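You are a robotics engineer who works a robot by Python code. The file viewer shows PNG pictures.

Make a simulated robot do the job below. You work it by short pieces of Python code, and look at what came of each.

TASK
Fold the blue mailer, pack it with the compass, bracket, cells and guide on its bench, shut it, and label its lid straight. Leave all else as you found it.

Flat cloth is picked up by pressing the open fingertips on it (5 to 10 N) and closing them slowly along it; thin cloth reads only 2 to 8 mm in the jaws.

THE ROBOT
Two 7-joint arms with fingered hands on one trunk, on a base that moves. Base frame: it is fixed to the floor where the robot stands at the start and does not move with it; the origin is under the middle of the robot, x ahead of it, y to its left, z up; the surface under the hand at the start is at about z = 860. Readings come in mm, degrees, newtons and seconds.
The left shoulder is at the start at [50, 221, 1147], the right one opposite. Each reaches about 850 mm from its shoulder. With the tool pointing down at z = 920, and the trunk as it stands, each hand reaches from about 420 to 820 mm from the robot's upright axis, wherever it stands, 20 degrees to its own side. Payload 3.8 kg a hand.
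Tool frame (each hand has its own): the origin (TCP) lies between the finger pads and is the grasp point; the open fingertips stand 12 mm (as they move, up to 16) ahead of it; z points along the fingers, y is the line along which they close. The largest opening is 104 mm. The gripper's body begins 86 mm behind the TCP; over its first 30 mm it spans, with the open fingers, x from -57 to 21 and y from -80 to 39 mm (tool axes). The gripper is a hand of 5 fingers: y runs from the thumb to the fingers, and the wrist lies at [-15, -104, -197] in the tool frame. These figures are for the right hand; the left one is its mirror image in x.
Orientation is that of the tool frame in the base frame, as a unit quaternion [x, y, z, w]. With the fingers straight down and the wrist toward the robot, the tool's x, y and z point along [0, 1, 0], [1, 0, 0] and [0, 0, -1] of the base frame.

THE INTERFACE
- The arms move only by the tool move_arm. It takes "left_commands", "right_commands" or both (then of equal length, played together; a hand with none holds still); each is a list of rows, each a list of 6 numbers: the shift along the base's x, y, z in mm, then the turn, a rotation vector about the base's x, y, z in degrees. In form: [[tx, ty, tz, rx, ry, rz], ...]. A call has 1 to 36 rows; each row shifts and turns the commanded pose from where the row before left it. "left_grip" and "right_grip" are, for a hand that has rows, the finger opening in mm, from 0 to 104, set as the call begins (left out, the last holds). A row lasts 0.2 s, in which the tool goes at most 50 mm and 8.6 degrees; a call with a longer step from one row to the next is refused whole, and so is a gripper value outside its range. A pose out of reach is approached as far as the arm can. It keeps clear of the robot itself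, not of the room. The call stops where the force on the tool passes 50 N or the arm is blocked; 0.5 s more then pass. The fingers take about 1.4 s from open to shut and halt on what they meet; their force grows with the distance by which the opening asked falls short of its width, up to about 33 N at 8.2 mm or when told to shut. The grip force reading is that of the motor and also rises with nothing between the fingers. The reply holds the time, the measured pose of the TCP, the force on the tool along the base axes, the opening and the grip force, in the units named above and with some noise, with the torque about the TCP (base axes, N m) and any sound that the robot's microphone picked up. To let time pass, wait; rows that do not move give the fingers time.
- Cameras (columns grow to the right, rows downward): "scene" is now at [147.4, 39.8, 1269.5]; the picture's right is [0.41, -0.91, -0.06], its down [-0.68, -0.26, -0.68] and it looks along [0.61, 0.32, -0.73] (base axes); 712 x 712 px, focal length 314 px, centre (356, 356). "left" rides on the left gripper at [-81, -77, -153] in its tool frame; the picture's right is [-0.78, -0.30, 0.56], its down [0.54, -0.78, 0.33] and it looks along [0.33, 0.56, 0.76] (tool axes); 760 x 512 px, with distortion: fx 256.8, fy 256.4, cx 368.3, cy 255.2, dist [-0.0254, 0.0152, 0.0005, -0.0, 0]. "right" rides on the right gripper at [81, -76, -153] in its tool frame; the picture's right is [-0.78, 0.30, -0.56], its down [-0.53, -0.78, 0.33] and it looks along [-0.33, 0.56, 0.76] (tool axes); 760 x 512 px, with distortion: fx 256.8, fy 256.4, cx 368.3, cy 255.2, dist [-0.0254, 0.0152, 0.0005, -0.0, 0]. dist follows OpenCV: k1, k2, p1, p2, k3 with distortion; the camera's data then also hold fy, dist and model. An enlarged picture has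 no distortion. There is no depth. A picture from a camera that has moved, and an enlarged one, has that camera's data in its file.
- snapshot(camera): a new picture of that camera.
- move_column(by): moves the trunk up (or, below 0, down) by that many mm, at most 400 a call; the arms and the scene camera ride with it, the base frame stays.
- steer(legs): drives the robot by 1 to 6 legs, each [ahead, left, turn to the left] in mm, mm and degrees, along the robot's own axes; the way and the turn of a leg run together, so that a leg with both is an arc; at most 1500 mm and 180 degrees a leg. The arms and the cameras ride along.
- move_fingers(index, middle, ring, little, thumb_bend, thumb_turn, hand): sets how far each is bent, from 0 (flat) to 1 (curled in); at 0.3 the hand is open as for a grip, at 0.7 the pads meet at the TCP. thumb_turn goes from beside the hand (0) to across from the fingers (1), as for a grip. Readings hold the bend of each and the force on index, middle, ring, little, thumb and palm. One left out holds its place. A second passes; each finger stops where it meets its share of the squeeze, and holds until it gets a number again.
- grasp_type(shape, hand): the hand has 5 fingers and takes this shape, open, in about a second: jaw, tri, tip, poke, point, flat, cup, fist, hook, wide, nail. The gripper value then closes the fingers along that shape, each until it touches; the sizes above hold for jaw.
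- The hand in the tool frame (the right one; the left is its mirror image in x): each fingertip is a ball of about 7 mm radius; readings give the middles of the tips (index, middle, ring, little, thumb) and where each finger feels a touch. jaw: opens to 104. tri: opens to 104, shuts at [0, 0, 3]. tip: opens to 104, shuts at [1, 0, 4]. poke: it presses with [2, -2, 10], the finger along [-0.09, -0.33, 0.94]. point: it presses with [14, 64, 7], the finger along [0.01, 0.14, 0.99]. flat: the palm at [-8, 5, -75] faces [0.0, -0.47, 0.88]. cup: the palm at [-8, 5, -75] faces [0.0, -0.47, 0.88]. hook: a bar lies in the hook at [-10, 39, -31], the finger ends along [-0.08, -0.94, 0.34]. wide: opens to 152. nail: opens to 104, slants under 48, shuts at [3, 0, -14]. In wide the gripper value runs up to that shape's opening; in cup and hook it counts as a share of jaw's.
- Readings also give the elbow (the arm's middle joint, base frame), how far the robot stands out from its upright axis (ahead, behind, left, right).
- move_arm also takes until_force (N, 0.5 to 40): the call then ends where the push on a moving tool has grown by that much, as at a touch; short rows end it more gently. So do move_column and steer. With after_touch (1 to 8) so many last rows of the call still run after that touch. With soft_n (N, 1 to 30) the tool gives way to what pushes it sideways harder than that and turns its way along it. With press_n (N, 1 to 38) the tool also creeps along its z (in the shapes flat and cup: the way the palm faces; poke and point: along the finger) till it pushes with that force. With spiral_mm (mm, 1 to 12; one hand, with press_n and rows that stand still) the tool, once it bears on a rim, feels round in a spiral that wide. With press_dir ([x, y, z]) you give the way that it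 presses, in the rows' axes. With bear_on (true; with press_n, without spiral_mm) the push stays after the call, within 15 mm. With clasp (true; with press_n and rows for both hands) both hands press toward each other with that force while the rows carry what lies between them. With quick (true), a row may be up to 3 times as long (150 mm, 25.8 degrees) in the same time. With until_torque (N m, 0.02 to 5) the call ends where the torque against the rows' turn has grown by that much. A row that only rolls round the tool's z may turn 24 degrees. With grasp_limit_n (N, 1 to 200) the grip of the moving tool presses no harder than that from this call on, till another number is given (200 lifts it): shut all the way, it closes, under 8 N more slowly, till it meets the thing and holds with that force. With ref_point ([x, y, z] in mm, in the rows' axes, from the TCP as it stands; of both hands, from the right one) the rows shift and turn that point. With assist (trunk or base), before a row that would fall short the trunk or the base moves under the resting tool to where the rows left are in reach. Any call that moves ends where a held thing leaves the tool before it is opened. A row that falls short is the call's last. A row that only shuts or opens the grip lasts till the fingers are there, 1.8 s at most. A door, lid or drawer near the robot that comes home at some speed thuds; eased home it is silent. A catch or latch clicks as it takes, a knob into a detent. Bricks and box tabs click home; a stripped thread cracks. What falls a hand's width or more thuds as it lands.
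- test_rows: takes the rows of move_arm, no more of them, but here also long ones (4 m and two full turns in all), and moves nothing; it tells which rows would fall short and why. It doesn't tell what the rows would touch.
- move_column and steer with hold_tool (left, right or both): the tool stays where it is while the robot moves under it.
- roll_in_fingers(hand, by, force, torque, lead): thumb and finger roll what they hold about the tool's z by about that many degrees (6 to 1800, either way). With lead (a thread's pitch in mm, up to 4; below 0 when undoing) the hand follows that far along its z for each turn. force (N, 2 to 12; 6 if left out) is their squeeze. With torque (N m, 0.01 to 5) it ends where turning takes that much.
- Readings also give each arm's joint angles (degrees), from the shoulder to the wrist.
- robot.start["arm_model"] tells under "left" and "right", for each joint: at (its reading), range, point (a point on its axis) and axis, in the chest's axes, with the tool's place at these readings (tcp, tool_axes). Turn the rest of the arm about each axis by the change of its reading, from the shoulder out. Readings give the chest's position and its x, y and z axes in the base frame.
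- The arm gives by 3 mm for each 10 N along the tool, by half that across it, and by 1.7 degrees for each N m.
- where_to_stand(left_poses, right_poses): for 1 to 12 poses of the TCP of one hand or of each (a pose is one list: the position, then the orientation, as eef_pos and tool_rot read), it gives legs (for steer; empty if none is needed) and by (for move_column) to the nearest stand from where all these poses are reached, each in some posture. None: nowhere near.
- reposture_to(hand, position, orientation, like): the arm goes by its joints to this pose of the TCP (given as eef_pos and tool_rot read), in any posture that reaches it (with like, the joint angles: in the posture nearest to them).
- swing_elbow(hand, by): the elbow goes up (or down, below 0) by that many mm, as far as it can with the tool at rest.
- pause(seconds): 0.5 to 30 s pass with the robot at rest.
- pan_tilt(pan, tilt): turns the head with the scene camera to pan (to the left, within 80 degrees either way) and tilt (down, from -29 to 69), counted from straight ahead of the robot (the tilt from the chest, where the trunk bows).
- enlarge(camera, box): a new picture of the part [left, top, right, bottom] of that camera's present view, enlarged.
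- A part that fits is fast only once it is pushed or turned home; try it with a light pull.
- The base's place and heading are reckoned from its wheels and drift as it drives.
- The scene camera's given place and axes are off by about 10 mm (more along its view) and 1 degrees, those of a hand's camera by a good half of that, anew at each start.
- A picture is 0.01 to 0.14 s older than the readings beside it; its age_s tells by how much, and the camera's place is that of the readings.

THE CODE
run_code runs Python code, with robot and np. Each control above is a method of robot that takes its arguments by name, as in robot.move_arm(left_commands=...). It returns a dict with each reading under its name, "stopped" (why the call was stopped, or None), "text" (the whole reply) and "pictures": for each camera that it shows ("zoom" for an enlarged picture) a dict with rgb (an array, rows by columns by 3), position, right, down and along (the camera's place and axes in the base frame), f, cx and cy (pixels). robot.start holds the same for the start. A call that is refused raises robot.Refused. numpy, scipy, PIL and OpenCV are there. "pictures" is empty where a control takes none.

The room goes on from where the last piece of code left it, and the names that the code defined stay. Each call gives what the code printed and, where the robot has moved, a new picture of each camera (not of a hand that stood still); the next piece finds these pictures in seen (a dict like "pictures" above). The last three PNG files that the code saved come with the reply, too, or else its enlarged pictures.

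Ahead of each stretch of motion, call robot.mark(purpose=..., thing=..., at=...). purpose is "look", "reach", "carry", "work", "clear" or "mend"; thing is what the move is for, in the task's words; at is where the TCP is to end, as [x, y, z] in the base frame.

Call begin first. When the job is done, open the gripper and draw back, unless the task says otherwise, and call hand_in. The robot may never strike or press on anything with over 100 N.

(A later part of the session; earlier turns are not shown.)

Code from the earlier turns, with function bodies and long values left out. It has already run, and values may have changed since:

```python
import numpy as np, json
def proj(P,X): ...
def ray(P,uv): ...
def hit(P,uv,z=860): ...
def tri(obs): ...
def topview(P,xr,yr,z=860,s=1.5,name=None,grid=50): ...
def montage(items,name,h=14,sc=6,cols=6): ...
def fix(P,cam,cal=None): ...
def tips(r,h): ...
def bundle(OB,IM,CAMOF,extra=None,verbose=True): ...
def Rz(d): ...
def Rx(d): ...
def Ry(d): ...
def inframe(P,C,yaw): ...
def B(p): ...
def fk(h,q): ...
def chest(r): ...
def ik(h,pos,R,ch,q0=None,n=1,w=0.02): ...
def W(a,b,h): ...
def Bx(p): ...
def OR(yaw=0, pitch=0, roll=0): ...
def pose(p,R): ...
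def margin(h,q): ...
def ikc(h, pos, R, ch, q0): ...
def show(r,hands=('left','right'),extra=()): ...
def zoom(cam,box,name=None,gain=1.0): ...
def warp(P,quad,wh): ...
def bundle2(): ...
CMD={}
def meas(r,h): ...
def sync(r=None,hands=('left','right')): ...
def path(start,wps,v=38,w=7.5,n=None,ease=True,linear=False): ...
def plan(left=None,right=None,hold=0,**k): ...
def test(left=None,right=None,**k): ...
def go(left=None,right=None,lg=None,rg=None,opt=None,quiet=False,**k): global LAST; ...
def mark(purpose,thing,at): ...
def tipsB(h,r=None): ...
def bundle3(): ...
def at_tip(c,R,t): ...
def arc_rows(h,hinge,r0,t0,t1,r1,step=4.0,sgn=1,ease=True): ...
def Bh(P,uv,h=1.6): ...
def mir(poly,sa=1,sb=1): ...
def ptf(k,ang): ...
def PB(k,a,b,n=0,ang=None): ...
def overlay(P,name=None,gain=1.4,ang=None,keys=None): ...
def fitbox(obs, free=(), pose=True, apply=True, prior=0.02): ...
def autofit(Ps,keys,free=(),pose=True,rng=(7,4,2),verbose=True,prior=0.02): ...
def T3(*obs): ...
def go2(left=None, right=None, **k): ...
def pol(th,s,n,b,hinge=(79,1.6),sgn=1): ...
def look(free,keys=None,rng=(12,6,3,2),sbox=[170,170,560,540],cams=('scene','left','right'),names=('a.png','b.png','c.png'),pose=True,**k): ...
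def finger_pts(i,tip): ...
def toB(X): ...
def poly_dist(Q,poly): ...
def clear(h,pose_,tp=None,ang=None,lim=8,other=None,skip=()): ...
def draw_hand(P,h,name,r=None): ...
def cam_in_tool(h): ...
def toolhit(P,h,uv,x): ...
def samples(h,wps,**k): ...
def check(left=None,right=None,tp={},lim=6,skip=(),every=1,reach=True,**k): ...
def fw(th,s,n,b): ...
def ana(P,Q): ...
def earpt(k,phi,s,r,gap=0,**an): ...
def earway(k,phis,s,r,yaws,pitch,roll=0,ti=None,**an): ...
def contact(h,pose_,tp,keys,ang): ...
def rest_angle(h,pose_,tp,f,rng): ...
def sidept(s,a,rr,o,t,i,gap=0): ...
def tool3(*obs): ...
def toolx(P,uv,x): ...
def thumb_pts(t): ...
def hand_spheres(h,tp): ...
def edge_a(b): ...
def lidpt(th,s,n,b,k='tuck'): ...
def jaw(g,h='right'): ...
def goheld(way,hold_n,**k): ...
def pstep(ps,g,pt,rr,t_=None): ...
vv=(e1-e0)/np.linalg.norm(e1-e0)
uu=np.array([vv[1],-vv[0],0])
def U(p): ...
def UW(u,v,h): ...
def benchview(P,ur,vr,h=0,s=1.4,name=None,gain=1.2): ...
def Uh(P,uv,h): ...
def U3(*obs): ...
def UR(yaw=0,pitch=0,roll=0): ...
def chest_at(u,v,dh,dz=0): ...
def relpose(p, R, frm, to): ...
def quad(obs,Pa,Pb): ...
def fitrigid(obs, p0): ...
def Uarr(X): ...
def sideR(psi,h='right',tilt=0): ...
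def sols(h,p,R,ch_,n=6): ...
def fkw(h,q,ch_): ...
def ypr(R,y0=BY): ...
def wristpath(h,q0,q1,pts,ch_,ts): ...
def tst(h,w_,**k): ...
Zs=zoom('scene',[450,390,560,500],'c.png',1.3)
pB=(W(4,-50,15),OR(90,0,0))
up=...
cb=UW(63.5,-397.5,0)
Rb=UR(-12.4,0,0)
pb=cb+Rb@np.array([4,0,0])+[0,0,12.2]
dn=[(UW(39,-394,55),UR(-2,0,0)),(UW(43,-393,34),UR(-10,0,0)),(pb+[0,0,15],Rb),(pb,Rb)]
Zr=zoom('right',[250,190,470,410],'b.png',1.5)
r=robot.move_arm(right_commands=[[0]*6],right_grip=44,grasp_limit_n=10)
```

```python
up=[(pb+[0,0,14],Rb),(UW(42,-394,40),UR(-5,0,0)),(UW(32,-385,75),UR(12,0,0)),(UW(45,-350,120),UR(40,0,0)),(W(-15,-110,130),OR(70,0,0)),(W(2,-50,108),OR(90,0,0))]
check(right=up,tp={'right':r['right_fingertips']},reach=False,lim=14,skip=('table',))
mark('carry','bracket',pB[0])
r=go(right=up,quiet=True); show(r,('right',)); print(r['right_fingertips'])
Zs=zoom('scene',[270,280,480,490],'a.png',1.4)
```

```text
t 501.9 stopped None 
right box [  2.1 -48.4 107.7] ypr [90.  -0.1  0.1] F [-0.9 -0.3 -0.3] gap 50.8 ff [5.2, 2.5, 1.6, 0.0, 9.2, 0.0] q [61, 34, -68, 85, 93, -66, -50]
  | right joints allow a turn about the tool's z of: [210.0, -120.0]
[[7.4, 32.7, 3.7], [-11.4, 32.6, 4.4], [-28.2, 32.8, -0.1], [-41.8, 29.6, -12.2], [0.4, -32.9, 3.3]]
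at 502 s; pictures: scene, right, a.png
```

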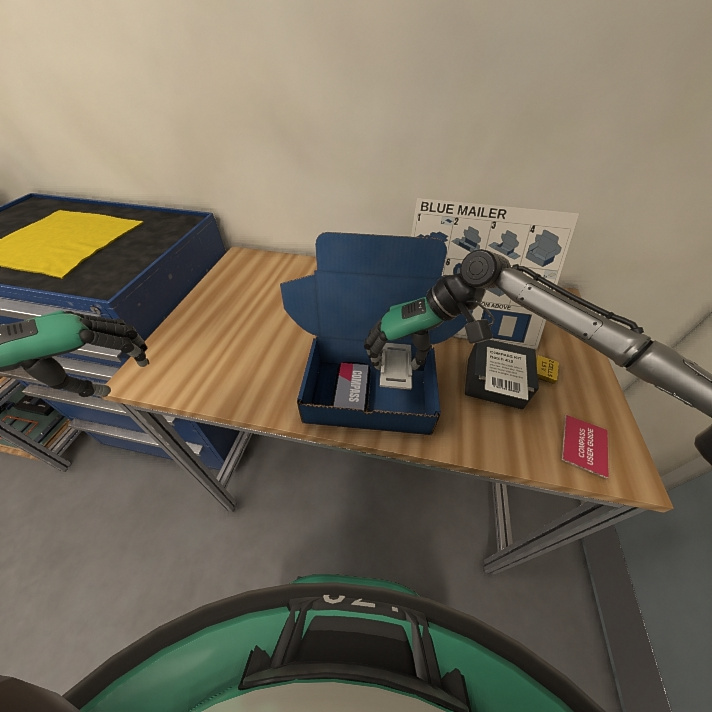

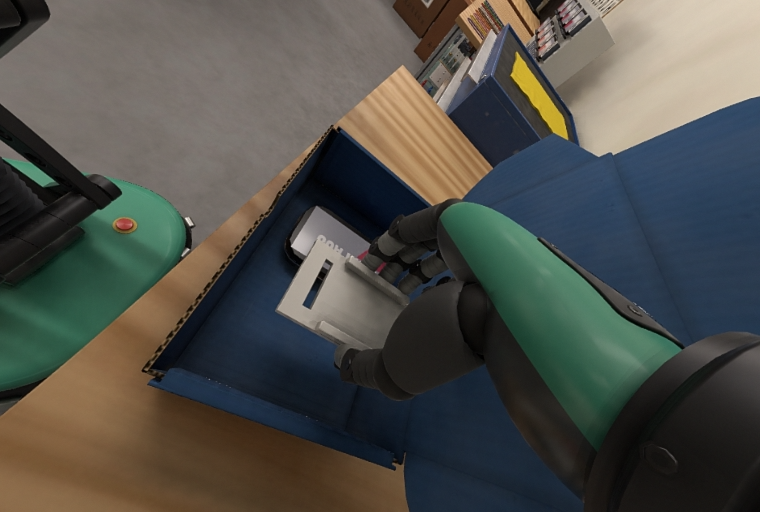

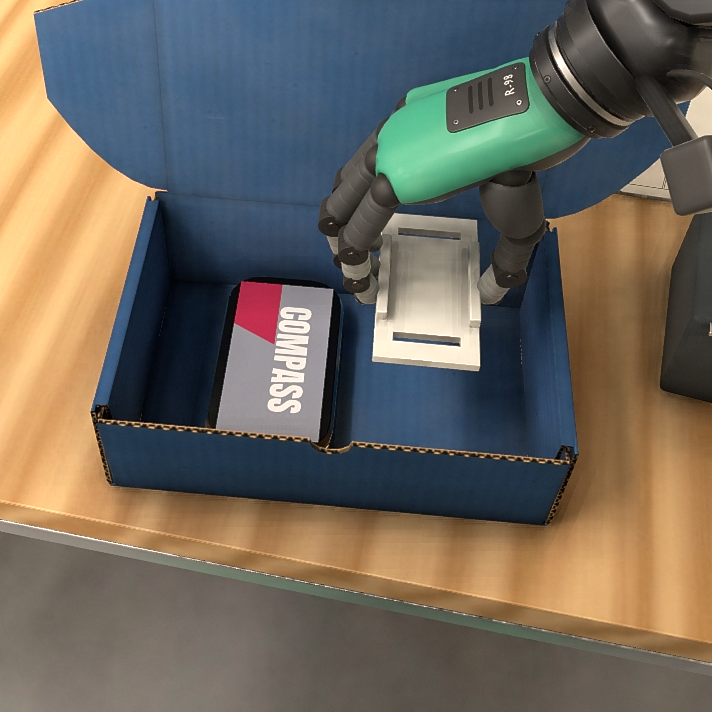

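```python
print([np.round(Bh(Zs,uv,25.6),1).tolist() for uv in [(241,282),(333,288),(320,435)]])
tp58=np.array(r['right_fingertips'])+np.array([[0,3.5,0]]*4+[[0,-3.5,0]])
for b in (-52,-55,-58):
    P_=(W(3,b,13),OR(90,0,0)); nm,Q_,rad=hand_spheres('right',tp58); X=toB(P_[0]+Q_@P_[1].T)
    d=[(round(float(np.hypot(max(0,0-x[1]),max(0,x[2]-25.6))-q_),1),n_) for n_,x,q_ in zip(nm,X,rad)]
    print(b,min(d),clear('right',P_,tp58,lim=15,skip=('base','table')))
```

```text
[[61.5, 66.4, 25.6], [62.5, 6.6, 25.6], [-49.1, 6.7, 25.6]]
-52 (-8.2, 'mid1') ['iR:thM 10', 'table:midT 1']
-55 (-7.7, 'mid1') ['eFR:thM 13', 'eBR:thM 12', 'oR:thM 14', 'iR:thM 7', 'table:midT 1']
-58 (-4.8, 'mid1') ['eFR:thM 10', 'eBR:thM 9', 'oR:thM 11', 'tR:thB 12', 'iR:thM 4', 'table:midT 1']
at 502 s; pictures: none, as the robot has not moved
```

```python
for pit in (0,4,8,12):
  for b in (-50,-53,-56):
    hT=13+33*np.sin(np.radians(pit))
    P_=(W(3,b,hT),OR(90,pit,0)); nm,Q_,rad=hand_spheres('right',tp58); X=toB(P_[0]+Q_@P_[1].T)
    d=[(round(float(np.hypot(max(0,0.7-x[1]),max(0,x[2]-25.6))-q_),1),n_) for n_,x,q_ in zip(nm,X,rad)]
    print(pit,b,round(hT,1),min(d),clear('right',P_,tp58,lim=9,skip=('base','table')))
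```

```text
0 -50 13.0 (-8.2, 'mid1') ['table:midT 1']
0 -53 13.0 (-8.2, 'mid1') ['iR:thM 9', 'table:midT 1']
0 -56 13.0 (-6.1, 'mid1') ['iR:thM 6', 'table:midT 1']
4 -50 15.3 (-7.5, 'mid2') ['table:thT 1']
4 -53 15.3 (-5.0, 'mid2') ['iR:thM 7', 'table:thT 1']
4 -56 15.3 (-2.0, 'mid2') ['iR:thM 4', 'table:thT 1']
8 -50 17.6 (-3.7, 'mid2') ['iR:thB 8', 'table:thT 1']
8 -53 17.6 (-2.6, 'mid2') ['tR:thB 8', 'iR:thB 5', 'table:thT 1']
8 -56 17.6 (-0.3, 'mid2') ['eFR:thB 8', 'eBR:thB 8', 'tR:thB 6', 'iR:thB 2', 'table:thT 1']
12 -50 19.9 (1.0, 'mid2') ['tR:thB 7', 'iR:thB 5', 'table:thT 1']
12 -53 19.9 (2.9, 'mid2') ['eFR:thB 8', 'eBR:thB 8', 'tR:thB 5', 'iR:thB 2', 'table:thT 1']
12 -56 19.9 (4.4, 'mid2') ['eFR:thB 5', 'eBR:thB 5', 'oR:thB 6', 'tR:thB 2', 'iR:thB -1', 'table:thT 1']
at 502 s; pictures: none, as the robot has not moved
```

```python
Zc=zoom('scene',[455,325,575,445],'b.png',1.5)
pB=(W(3,-51.5,18.8),OR(90,12,0))
mark('carry','bracket',pB[0])
r=go(right=[(W(3,-50,60),OR(90,9,0)),(W(3,-51.5,30),OR(90,12,0)),pB],n=7,quiet=True); show(r,('right',))
Zs=zoom('scene',[270,280,480,490],'a.png',1.4)
```

```text
t 503.7 stopped None 
right box [  1.7 -53.1  22.9] ypr [89.8 12.  -0.3] F [-0.1 -1.   3.7] gap 50.6 ff [4.9, 2.6, 1.7, 0.0, 13.7, 0.1] q [49, 33, -63, 74, 103, -58, -72]
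  | right joints allow a turn about the tool's z of: [230.0, -100.0]
at 504 s; pictures: scene, right, b.png, a.png
```

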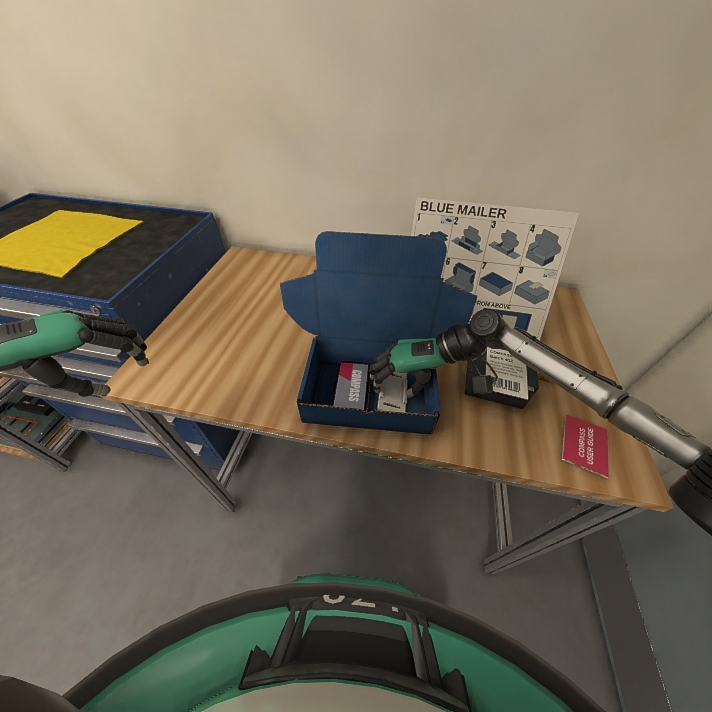

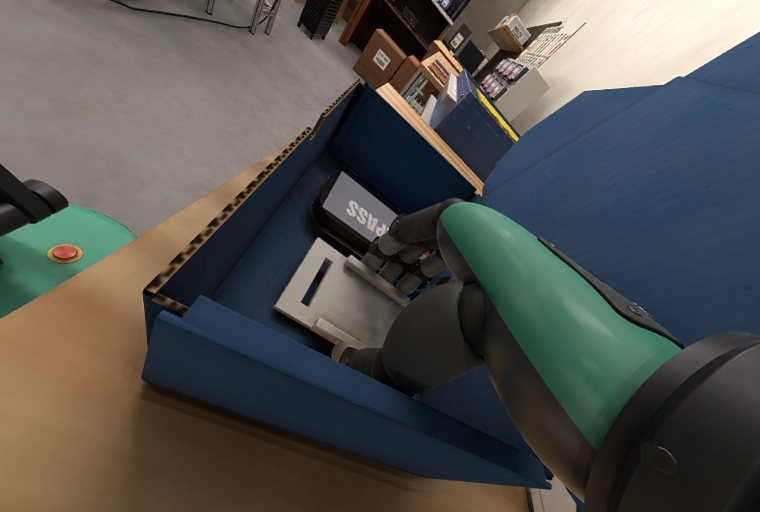

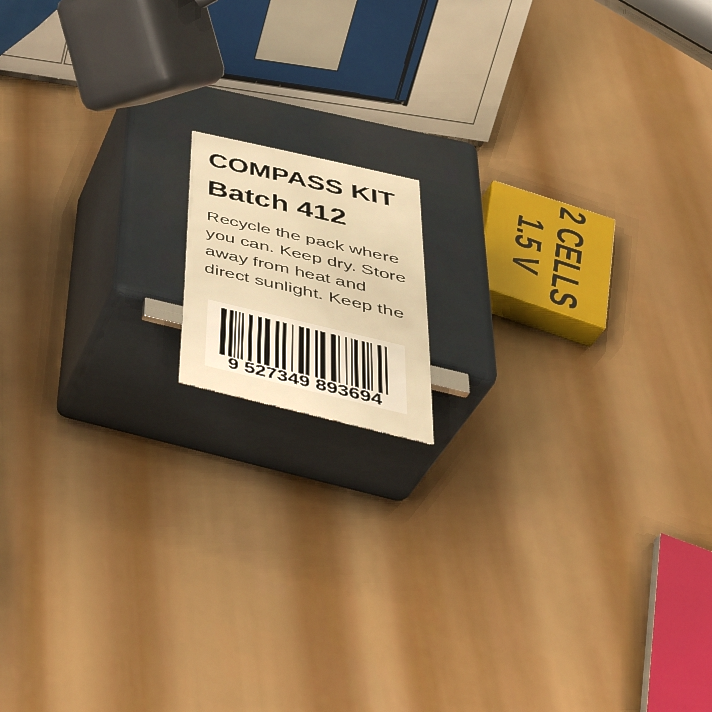

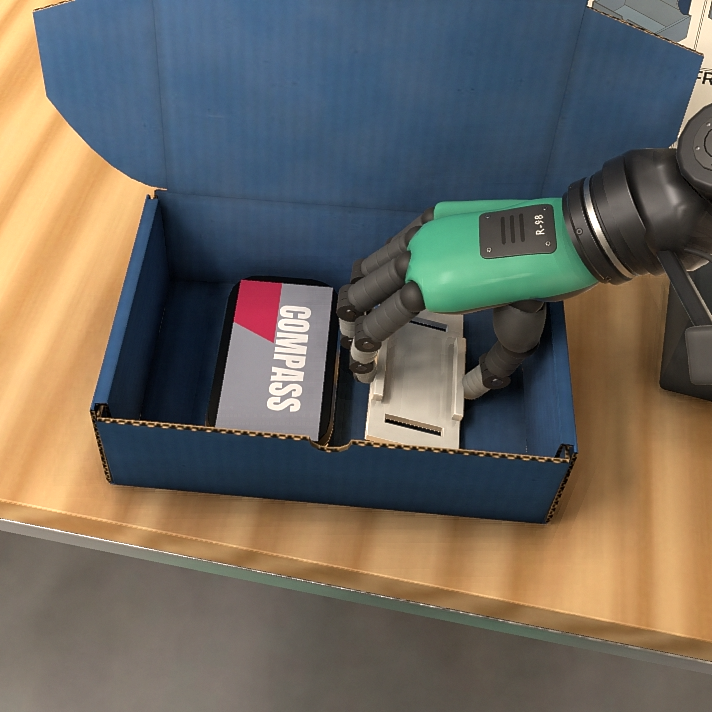

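```python
print('disp top',[Uh(Zc,uv,74)[:2].tolist() for uv in [(119,291),(496,376),(476,144)]],'bot',[Uh(Zc,uv,0)[:2].tolist() for uv in [(58,413),(404,500)]])
print('cells',[Uh(Zc,uv,13)[:2].tolist() for uv in [(493,181),(615,219),(606,331)]],'stand',Uh(Zc,(490,146),0))
print('label',[Uh(Zc,uv,76)[:2].tolist() for uv in [(192,131),(419,180),(433,444),(179,382)]])
ce=UW(263.6,-524.7,0); Re=UR(-15.4,0,0); pe=ce+Re@np.array([2,0,0])+[0,0,12.8]
tp72=np.array([[5.6,43,4.2],[-11,43,4],[-28,43,0],[-43,43,-13],[0,-43.5,3]])
nm,Q_,rad=hand_spheres('right',tp72); X=Uarr(pe+Q_@Re.T)
for n_,x,q_ in zip(nm,X,rad):
    if x[2]-q_<80 and x[1]+q_>-512: print(n_,np.round(x),q_,'left',round(x[1]+q_))
```

```text
disp top [[155.1, -343.8], [145.2, -460.2], [250.8, -471.2]] bot [[157.8, -343.8], [145.9, -461.3]]
cells [[297.2, -510.5], [286.5, -553.5], [227.8, -538.3]] stand [ 330.9 -520.5    0. ]
label [[233.5, -371.8], [226.3, -447.6], [112.1, -435.4], [119.6, -360.1]]
thB [ 240. -512.   90.] 18.0 left -494
thB [ 233. -511.   79.] 18.5 left -493
thB [ 227. -510.   68.] 16.0 left -494
thM [ 221. -509.   57.] 10.5 left -498
thM [ 219. -509.   47.] 10.5 left -498
thM [ 217. -509.   37.] 10.5 left -498
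thD [ 215. -508.   27.] 9.0 left -499
thD [ 219. -510.   19.] 9.0 left -501
thT [ 222. -511.   10.] 8.2 left -503
palm [ 277. -520.   97.] 17.0 left -503
at 504 s; pictures: none, as the robot has not moved
```

```python
out=[(W(2,-48,45),OR(90,11,0)),(W(0,-50,112),OR(88,5,0))]
toc=[(UW(115,-320,135),UR(60,5,0)),(UW(170,-470,125),UR(15,0,0)),(pe+[0,0,70]-uu*6,Re),(pe+[0,0,25],Re),(pe,Re)]
print(tst('right',out+toc)); check(right=out+toc,tp={'right':tp72},reach=False,lim=12,skip=('table','base'))
mark('clear','bracket',out[-1][0])
r=go(right=[(W(2,-50,24),OR(90,12,0))],rg=58,n=1,hold=1,quiet=True); show(r,('right',))
r=go2(right=out,quiet=True); show(r,('right',))
Zs=zoom('scene',[270,280,480,490],'a.png',1.4)
```

```text
(21, 'OK')
0 right [  2. -48.  40.] ['tR:thB 7', 'iR:thM 7']
1 right [  1. -49.  82.] ['tR:thD 11', 'iR:thD 10']
20 right [ 108. -394.   13.] ['table:idxT 1']
t 504.6 stopped None 
right box [  1.6 -50.2  24.8] ypr [89.8 12.1 -0.2] F [-0.4 -0.3 -1.4] gap 57.7 ff [0.0, 0.1, 0.0, 0.0, 0.0, 0.1] q [49, 33, -63, 75, 102, -58, -71]
  | right joints allow a turn about the tool's z of: [230.0, -110.0]
t 505.8 stopped None 
right box [ -3.1 -52.1 111.9] ypr [87.8  5.2  0.1] F [-0.3 -0.4 -0.2] gap 59.0 ff [0.0, 0.1, 0.1, 0.0, 0.0, 0.1] q [59, 38, -66, 88, 96, -62, -51]
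  | right joints allow a turn about the tool's z of: [200.0, -130.0]
at 506 s; pictures: scene, right, a.png
```

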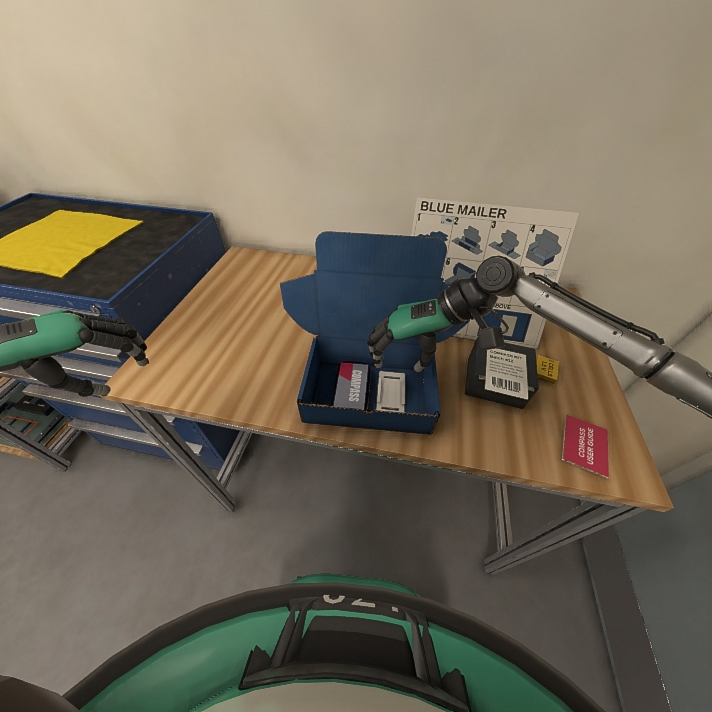

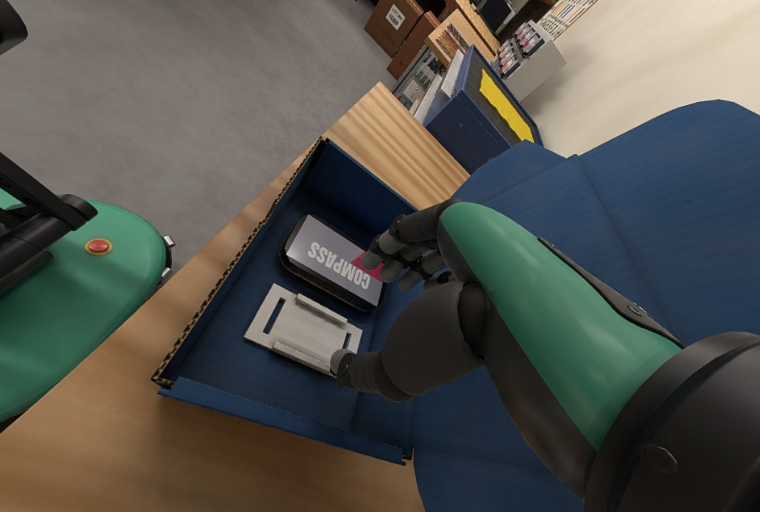

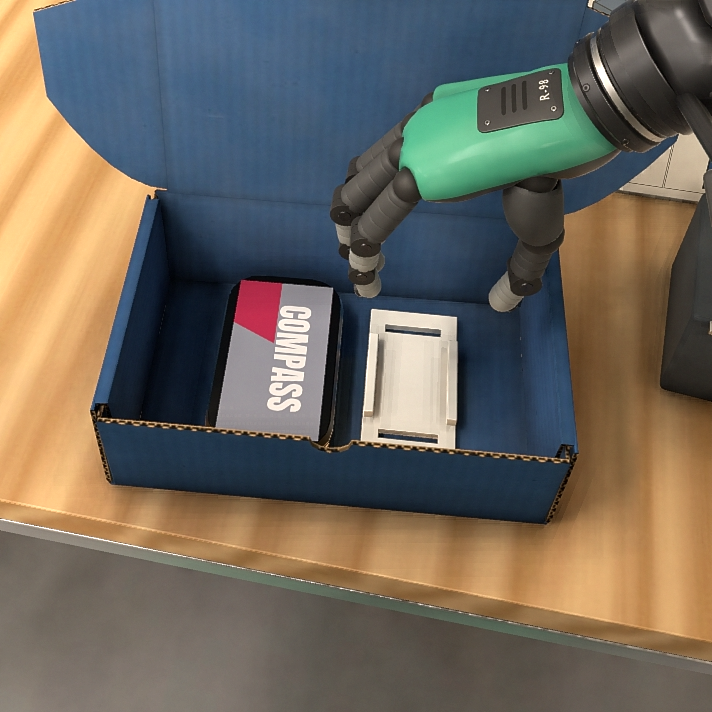

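```python
Zbr=Zs
print('bracket',[np.round(Bh(Zs,uv,5),1).tolist() for uv in [(371,309),(457,317),(455,445),(361,438)]])
pe=ce+Re@np.array([2,0,0])+[0,0,14.5]
toc=[(UW(115,-320,138),UR(60,5,0)),(UW(170,-470,128),UR(15,0,0)),(pe+[0,0,70]-uu*6,Re),(pe+[0,0,25],Re),(pe,Re)]
mark('reach','cells',pe)
r=go(right=toc,rg=76,quiet=True); show(r,('right',)); print(U(r['right_eef_pos']),U(pe),[U(p).tolist() for p in tips(r,'right')])
Zr=zoom('right',[250,190,470,410],'b.png',1.5)
```

```text
bracket [[63.2, -19.4, 5.0], [62.2, -76.0, 5.0], [-35.9, -73.7, 5.0], [-36.7, -17.6, 5.0]]
t 510.0 stopped None 
right box [ 105.5 -391.4   15.9] ypr [-22.    0.2   0. ] F [-0.1 -0.3  0.4] gap 77.1 ff [0.0, 0.0, 0.0, 0.1, 0.1, 0.1] q [50, 53, -64, 74, 38, -50, 56]
  | right joints allow a turn about the tool's z of: [80.0, -80.0]
[ 261.5 -520.6   15.9] [ 264.1 -522.8   14.5] [[306.1, -526.1, 13.0], [302.3, -542.7, 12.0], [297.2, -559.8, 16.3], [294.4, -574.5, 29.3], [217.1, -509.0, 12.8]]
at 510 s; pictures: scene, right, b.png
```

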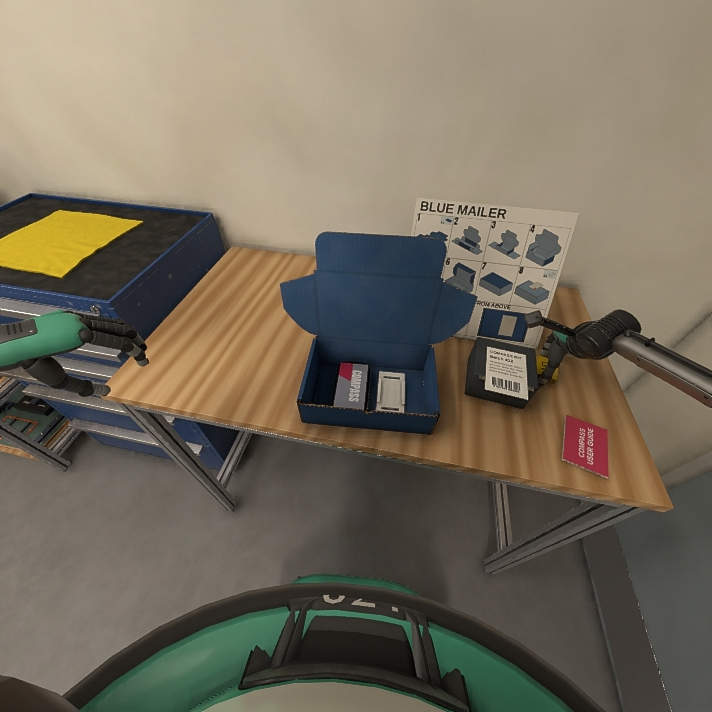

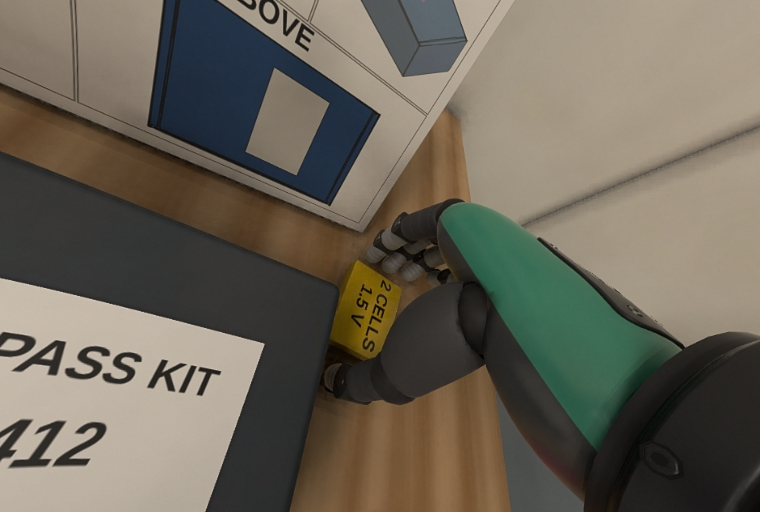

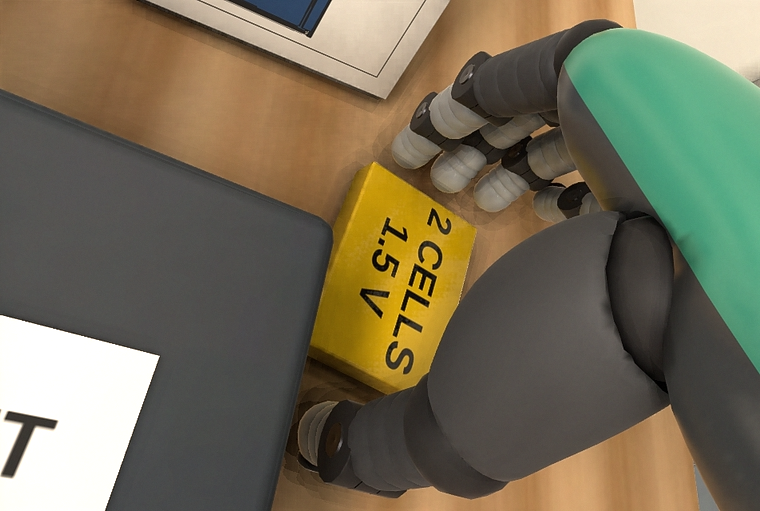

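```python
Zab=zoom('right',[120,0,420,230],'a.png',1.5)
p_=CMD['right'][0]+uu*1.5-vv*1.5+[0,0,-4.0]
r=go(right=[(p_,Re)],n=1,rg=52,hold=4,opt=dict(grasp_limit_n=10),quiet=True); show(r,('right',)); print(U(r['right_eef_pos']),r['right_fingertips'])
```

```text
t 511.4 stopped None 
right box [ 109.  -393.3   11.9] ypr [-22.    0.2   0.1] F [ 1.2 -0.4  2.7] gap 54.9 ff [5.9, 3.5, 1.7, 0.0, 10.0, 0.1] q [50, 52, -64, 73, 38, -49, 55]
  | right joints allow a turn about the tool's z of: [80.0, -70.0]
[ 265.1 -522.1   11.9] [[6.2, 35.9, 3.6], [-11.1, 35.6, 4.2], [-27.5, 34.5, -0.1], [-42.8, 32.3, -12.0], [1.0, -35.7, 2.8]]
at 511 s; pictures: scene, right, a.png
```

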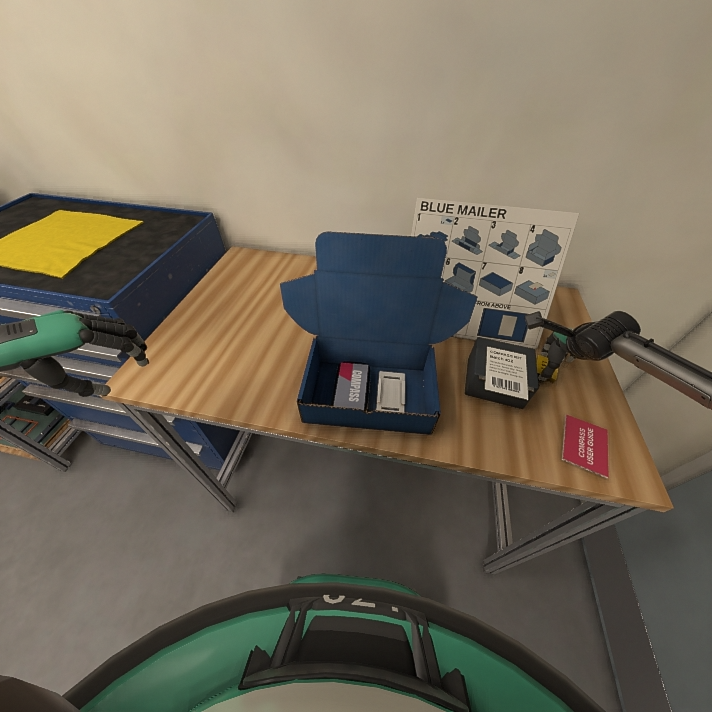

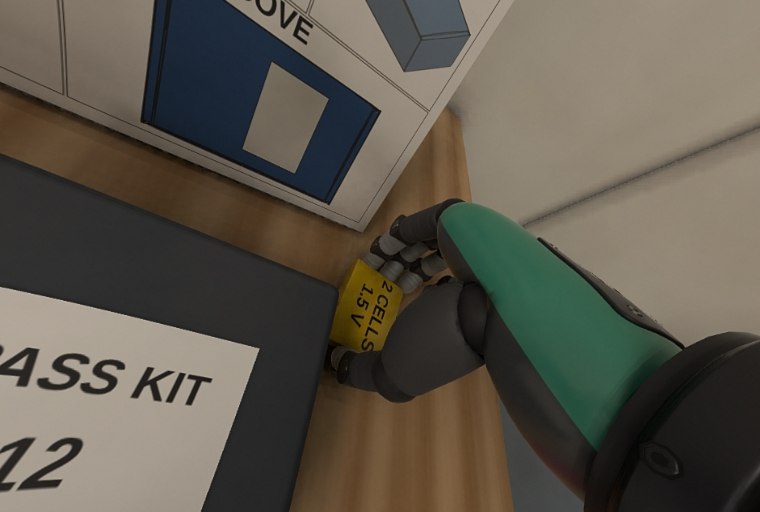

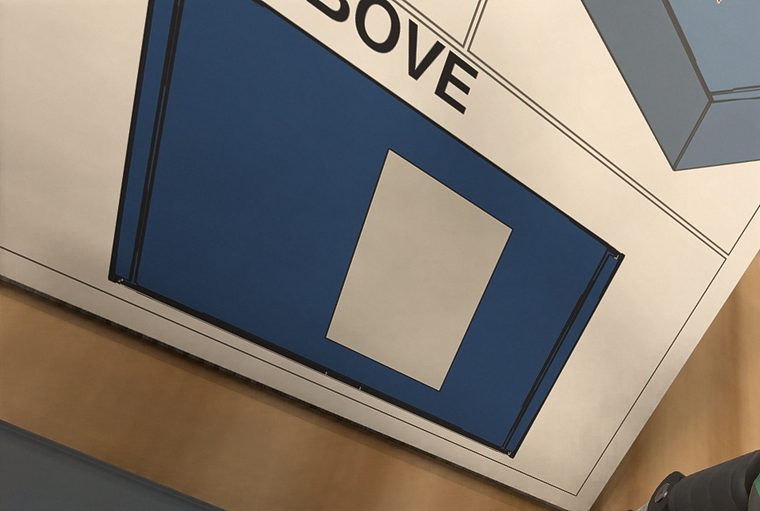

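```python
R90=OR(90,0,0); pC=(W(7,-46.5,22),R90)
cw=[(p_+[0,0,40],Re),(UW(225,-510,112),UR(-5,0,0)),(UW(150,-440,130),UR(25,0,0)),(UW(110,-310,135),UR(65,0,0)),(W(3,-52,115),R90),(W(7,-46.5,70),R90),(W(7,-46.5,33),R90)]
t=tst('right',cw); print(t); check(right=cw,tp={'right':r['right_fingertips']},reach=False,lim=10,skip=('table','base'))
if t[1]=='OK':
    mark('carry','cells',pC[0])
    r=go(right=cw,quiet=True); show(r,('right',))
    Zs=zoom('scene',[270,280,480,490],'a.png',1.4)
```

```text
(21, 'OK')
t 516.1 stopped None 
right box [  4.9 -44.6  31.2] ypr [89.7  0.1  0.1] F [ 0.2 -0.6 -0.3] gap 54.5 ff [3.6, 2.9, 1.7, 0.1, 8.4, 0.0] q [55, 30, -68, 76, 90, -61, -57]
  | right joints allow a turn about the tool's z of: [220.0, -70.0]
at 516 s; pictures: scene, right, a.png
```

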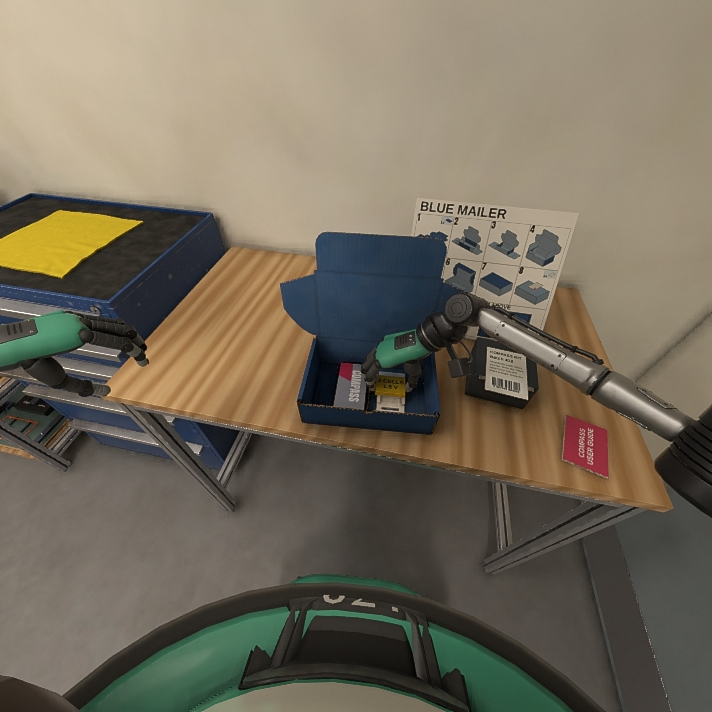

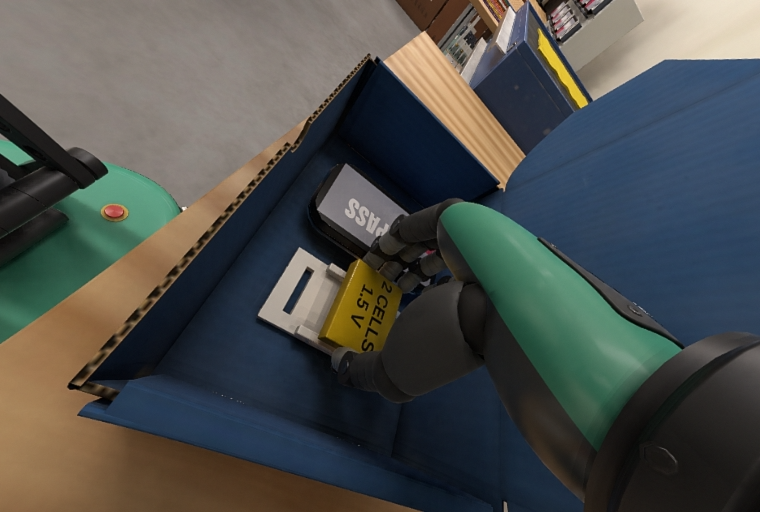

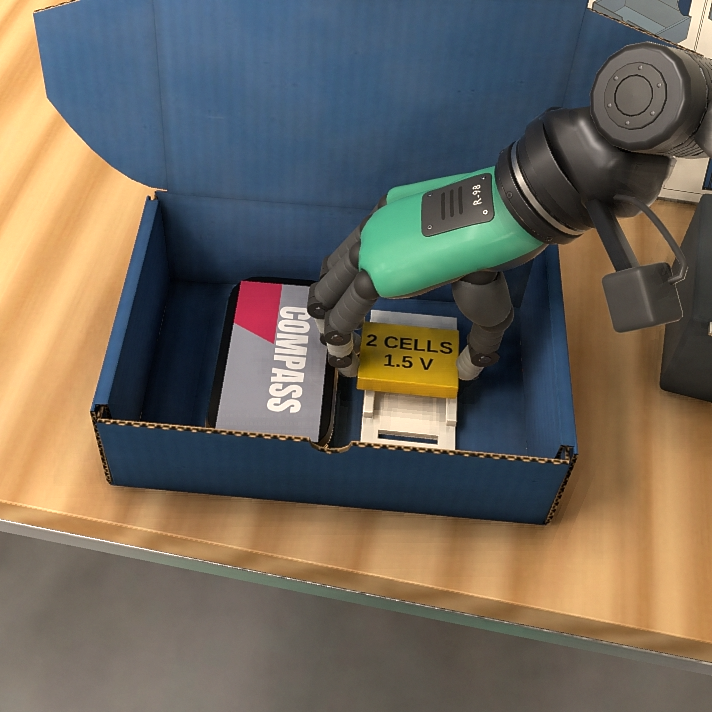

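```python
r=go(right=[(W(8,-49.5,28),R90),(W(8,-49.5,18),R90)],v=4,ease=False,opt=dict(until_force=2.0),quiet=True); show(r,('right',))
Zg=zoom('scene',[540,395,640,495],'a.png',1.2)
```

```text
t 517.3 stopped stopped in row 4 (right hand): the force on the tool changed by as much as was asked; the commanded pose now lies on the row's line, as far along as the tool got 
right box [  6.5 -46.7  26.6] ypr [89.7  0.1  0.1] F [-0.8  0.7 -0.7] gap 54.5 ff [4.6, 3.2, 1.4, 0.0, 9.1, 0.1] q [55, 30, -68, 75, 90, -61, -58]
  | right joints allow a turn about the tool's z of: [170.0, -60.0]
  | stopped in row 4 (right hand): the force on the tool changed by as much as was asked; the commanded pose now lies on the row's line, as far along as the tool got
at 517 s; pictures: scene, right, a.png
```

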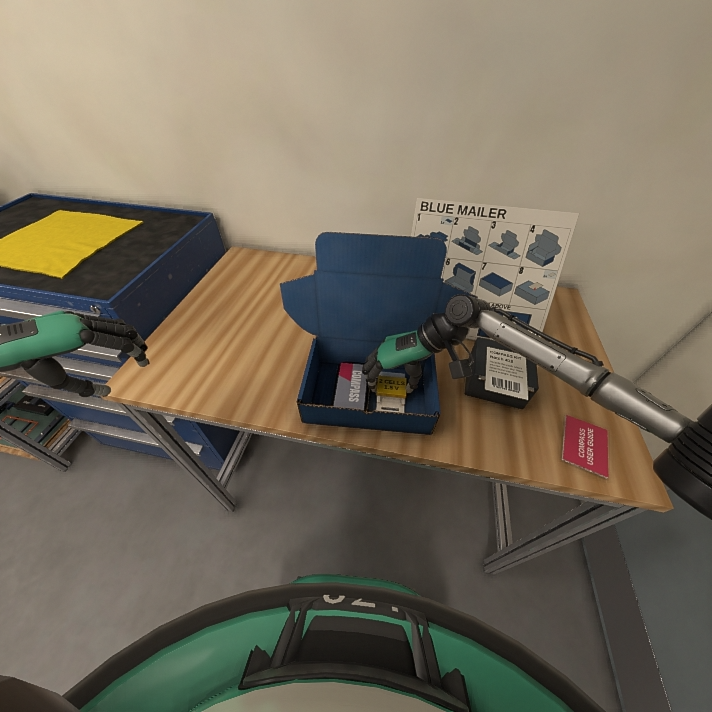

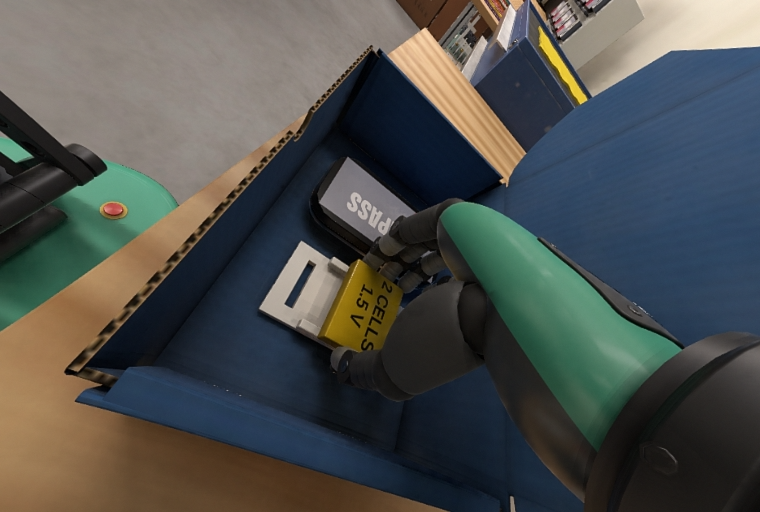

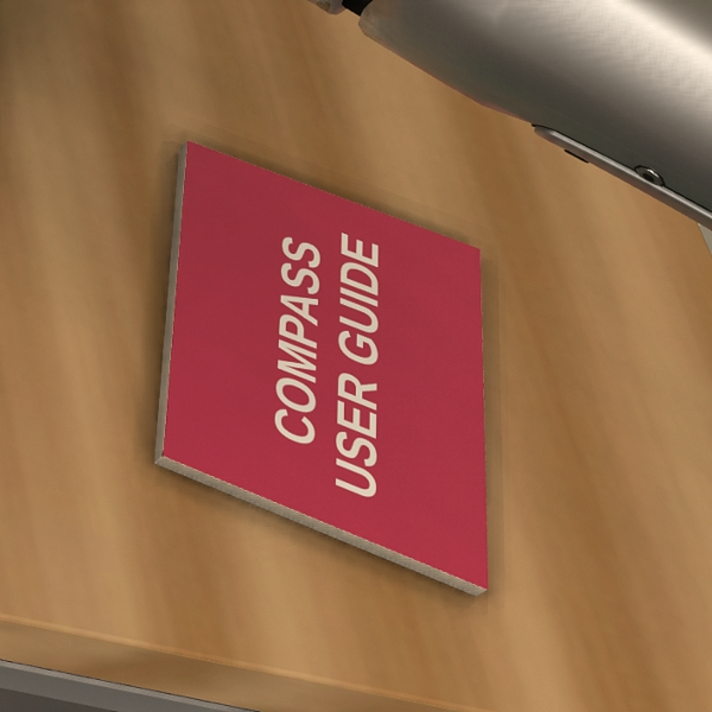

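```python
bl=Uh(Zg,(155,463),0); br=Uh(Zg,(476,596),0)
for h_ in (3,4,5,6): print(h_,Uh(Zg,(163,456),h_),bl,Uh(Zg,(487,589),h_),br)
G=np.array([Uh(Zg,uv,4.5) for uv in [(188,141),(479,249),(487,589),(163,456)]]); print(G,G.mean(0))
d=(G[0]-G[3])+(G[1]-G[2]); w=(G[0]-G[1])+(G[3]-G[2]); print(np.linalg.norm(d)/2,np.linalg.norm(w)/2,np.degrees(np.arctan2(d[1],d[0])),np.degrees(np.arctan2(-w[0],w[1])))
out=[(W(6,-47.5,60),R90),(W(0,-62,118),OR(88,0,0))]
mark('clear','cells',out[-1][0])
r=go(right=[(W(7,-48,26),R90)],rg=64,n=1,hold=1,quiet=True); show(r,('right',))
r=go2(right=out,quiet=True); show(r,('right',))
Zs=zoom('scene',[270,280,480,490],'a.png',1.4)
```

```text
3 [  47.3 -516.1    3. ] [  46.6 -515.5    0. ] [  27.7 -587.3    3. ] [  26.8 -586.2    0. ]
4 [  46.7 -515.5    4. ] [  46.6 -515.5    0. ] [  27.1 -586.6    4. ] [  26.8 -586.2    0. ]
5 [  46.2 -514.9    5. ] [  46.6 -515.5    0. ] [  26.6 -585.9    5. ] [  26.8 -586.2    0. ]
6 [  45.6 -514.3    6. ] [  46.6 -515.5    0. ] [  26.1 -585.1    6. ] [  26.8 -586.2    0. ]
[[ 147.3 -543.5    4.5]
 [ 127.7 -614.2    4.5]
 [  26.9 -586.2    4.5]
 [  46.5 -515.2    4.5]] [  87.1  -564.78    4.5 ]
104.65687985029939 73.51110460331829 -15.603234596654465 -15.463615220579134
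t 518.2 stopped None 
right box [  8.1 -49.2  27. ] ypr [90.3  0.1  0.1] F [-0.3 -0.7  0.3] gap 63.0 ff [0.0, 0.5, 0.1, 0.0, 0.0, 0.1] q [55, 29, -68, 74, 91, -62, -60]
  | right joints allow a turn about the tool's z of: [160.0, -60.0]
t 519.4 stopped None 
right box [  0.3 -61.5 118.8] ypr [88.3  0.2 -0.1] F [-0.2  0.3  0.9] gap 65.7 ff [0.0, 0.0, 0.0, 0.0, 0.0, 0.0] q [60, 36, -64, 88, 91, -68, -48]
  | right joints allow a turn about the tool's z of: [200.0, -130.0]
at 519 s; pictures: scene, right, a.png
```

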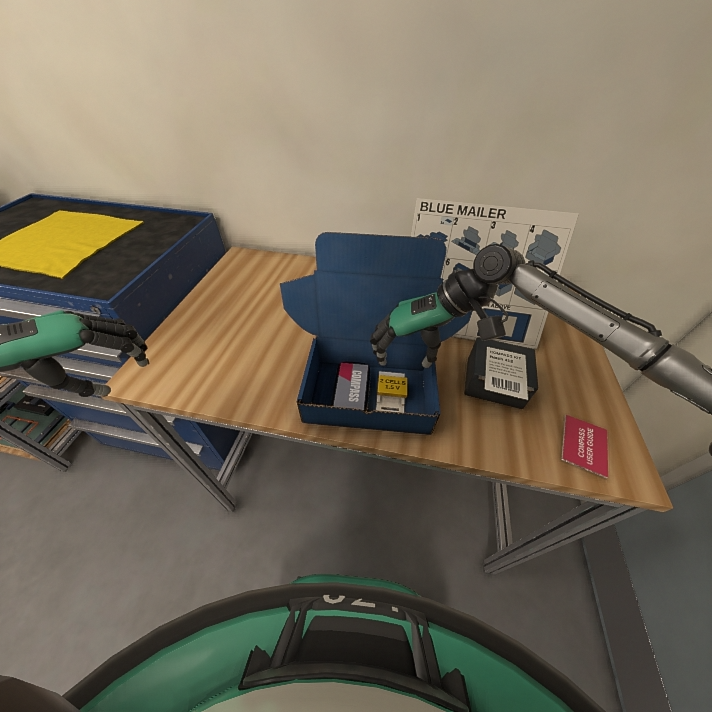

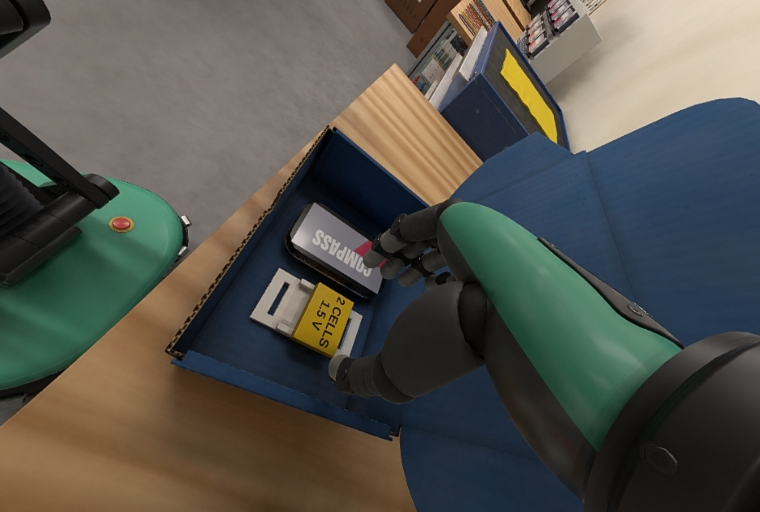

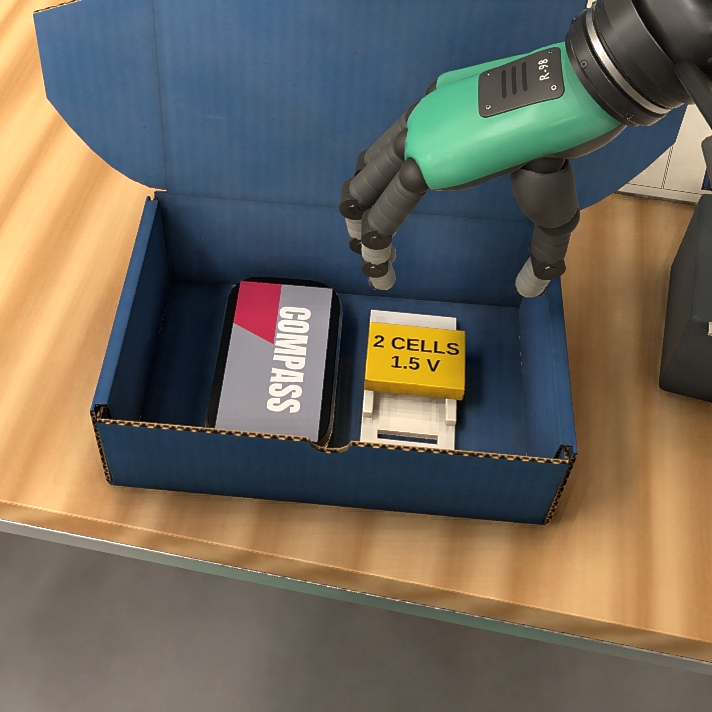

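```python
Rg=UR(74.5,0,0); cg=UW(87.3,-565,0)
mark('reach','guide',cg+[0,0,11])
r=robot.grasp_type(shape='tri',hand='right'); LAST=r; print(r['right_fingertips'],r['right_finger_gap'])
tog=[(UW(100,-350,128),UR(88,0,0)),(UW(90,-520,112),UR(78,0,0)),(cg+[0,0,55],Rg),(cg+[0,0,20],Rg)]
t=tst('right',tog); print(t)
if t[1]=='OK':
    r=go(right=tog,rg=88,quiet=True); show(r,('right',)); print(U(r['right_eef_pos']),r['right_fingertips'],[U(p).tolist() for p in tips(r,'right')])
    Zr=zoom('right',[250,190,470,410],'b.png',1.3)
```

```text
[[8.5, 56.3, 4.2], [-9.7, 60.2, 4.0], [-24.8, -7.9, -50.2], [-36.3, -9.8, -57.1], [0.0, -59.1, 1.8]] 102.6
(13, 'OK')
t 523.4 stopped None 
right box [ -70.9 -417.7   21.6] ypr [68.3 -0.1  0.1] F [ 0.1 -0.3  0.2] gap 88.7 ff [0.0, 0.0, 0.0, 0.0, 0.1, 0.0] q [36, 76, -58, 80, 123, -56, -86]
  | right joints allow a turn about the tool's z of: [40.0, -110.0]
[  89.2 -566.7   21.6] [[8.4, 50.5, 4.9], [-9.7, 52.3, 4.5], [-25.0, -7.1, -55.3], [-36.3, -8.1, -62.4], [-0.1, -51.5, 3.5]] [[94.3, -515.8, 16.6], [112.2, -518.8, 17.0], [111.5, -580.0, 76.9], [122.2, -583.9, 84.0], [75.8, -616.4, 18.2]]
at 523 s; pictures: scene, right, b.png
```

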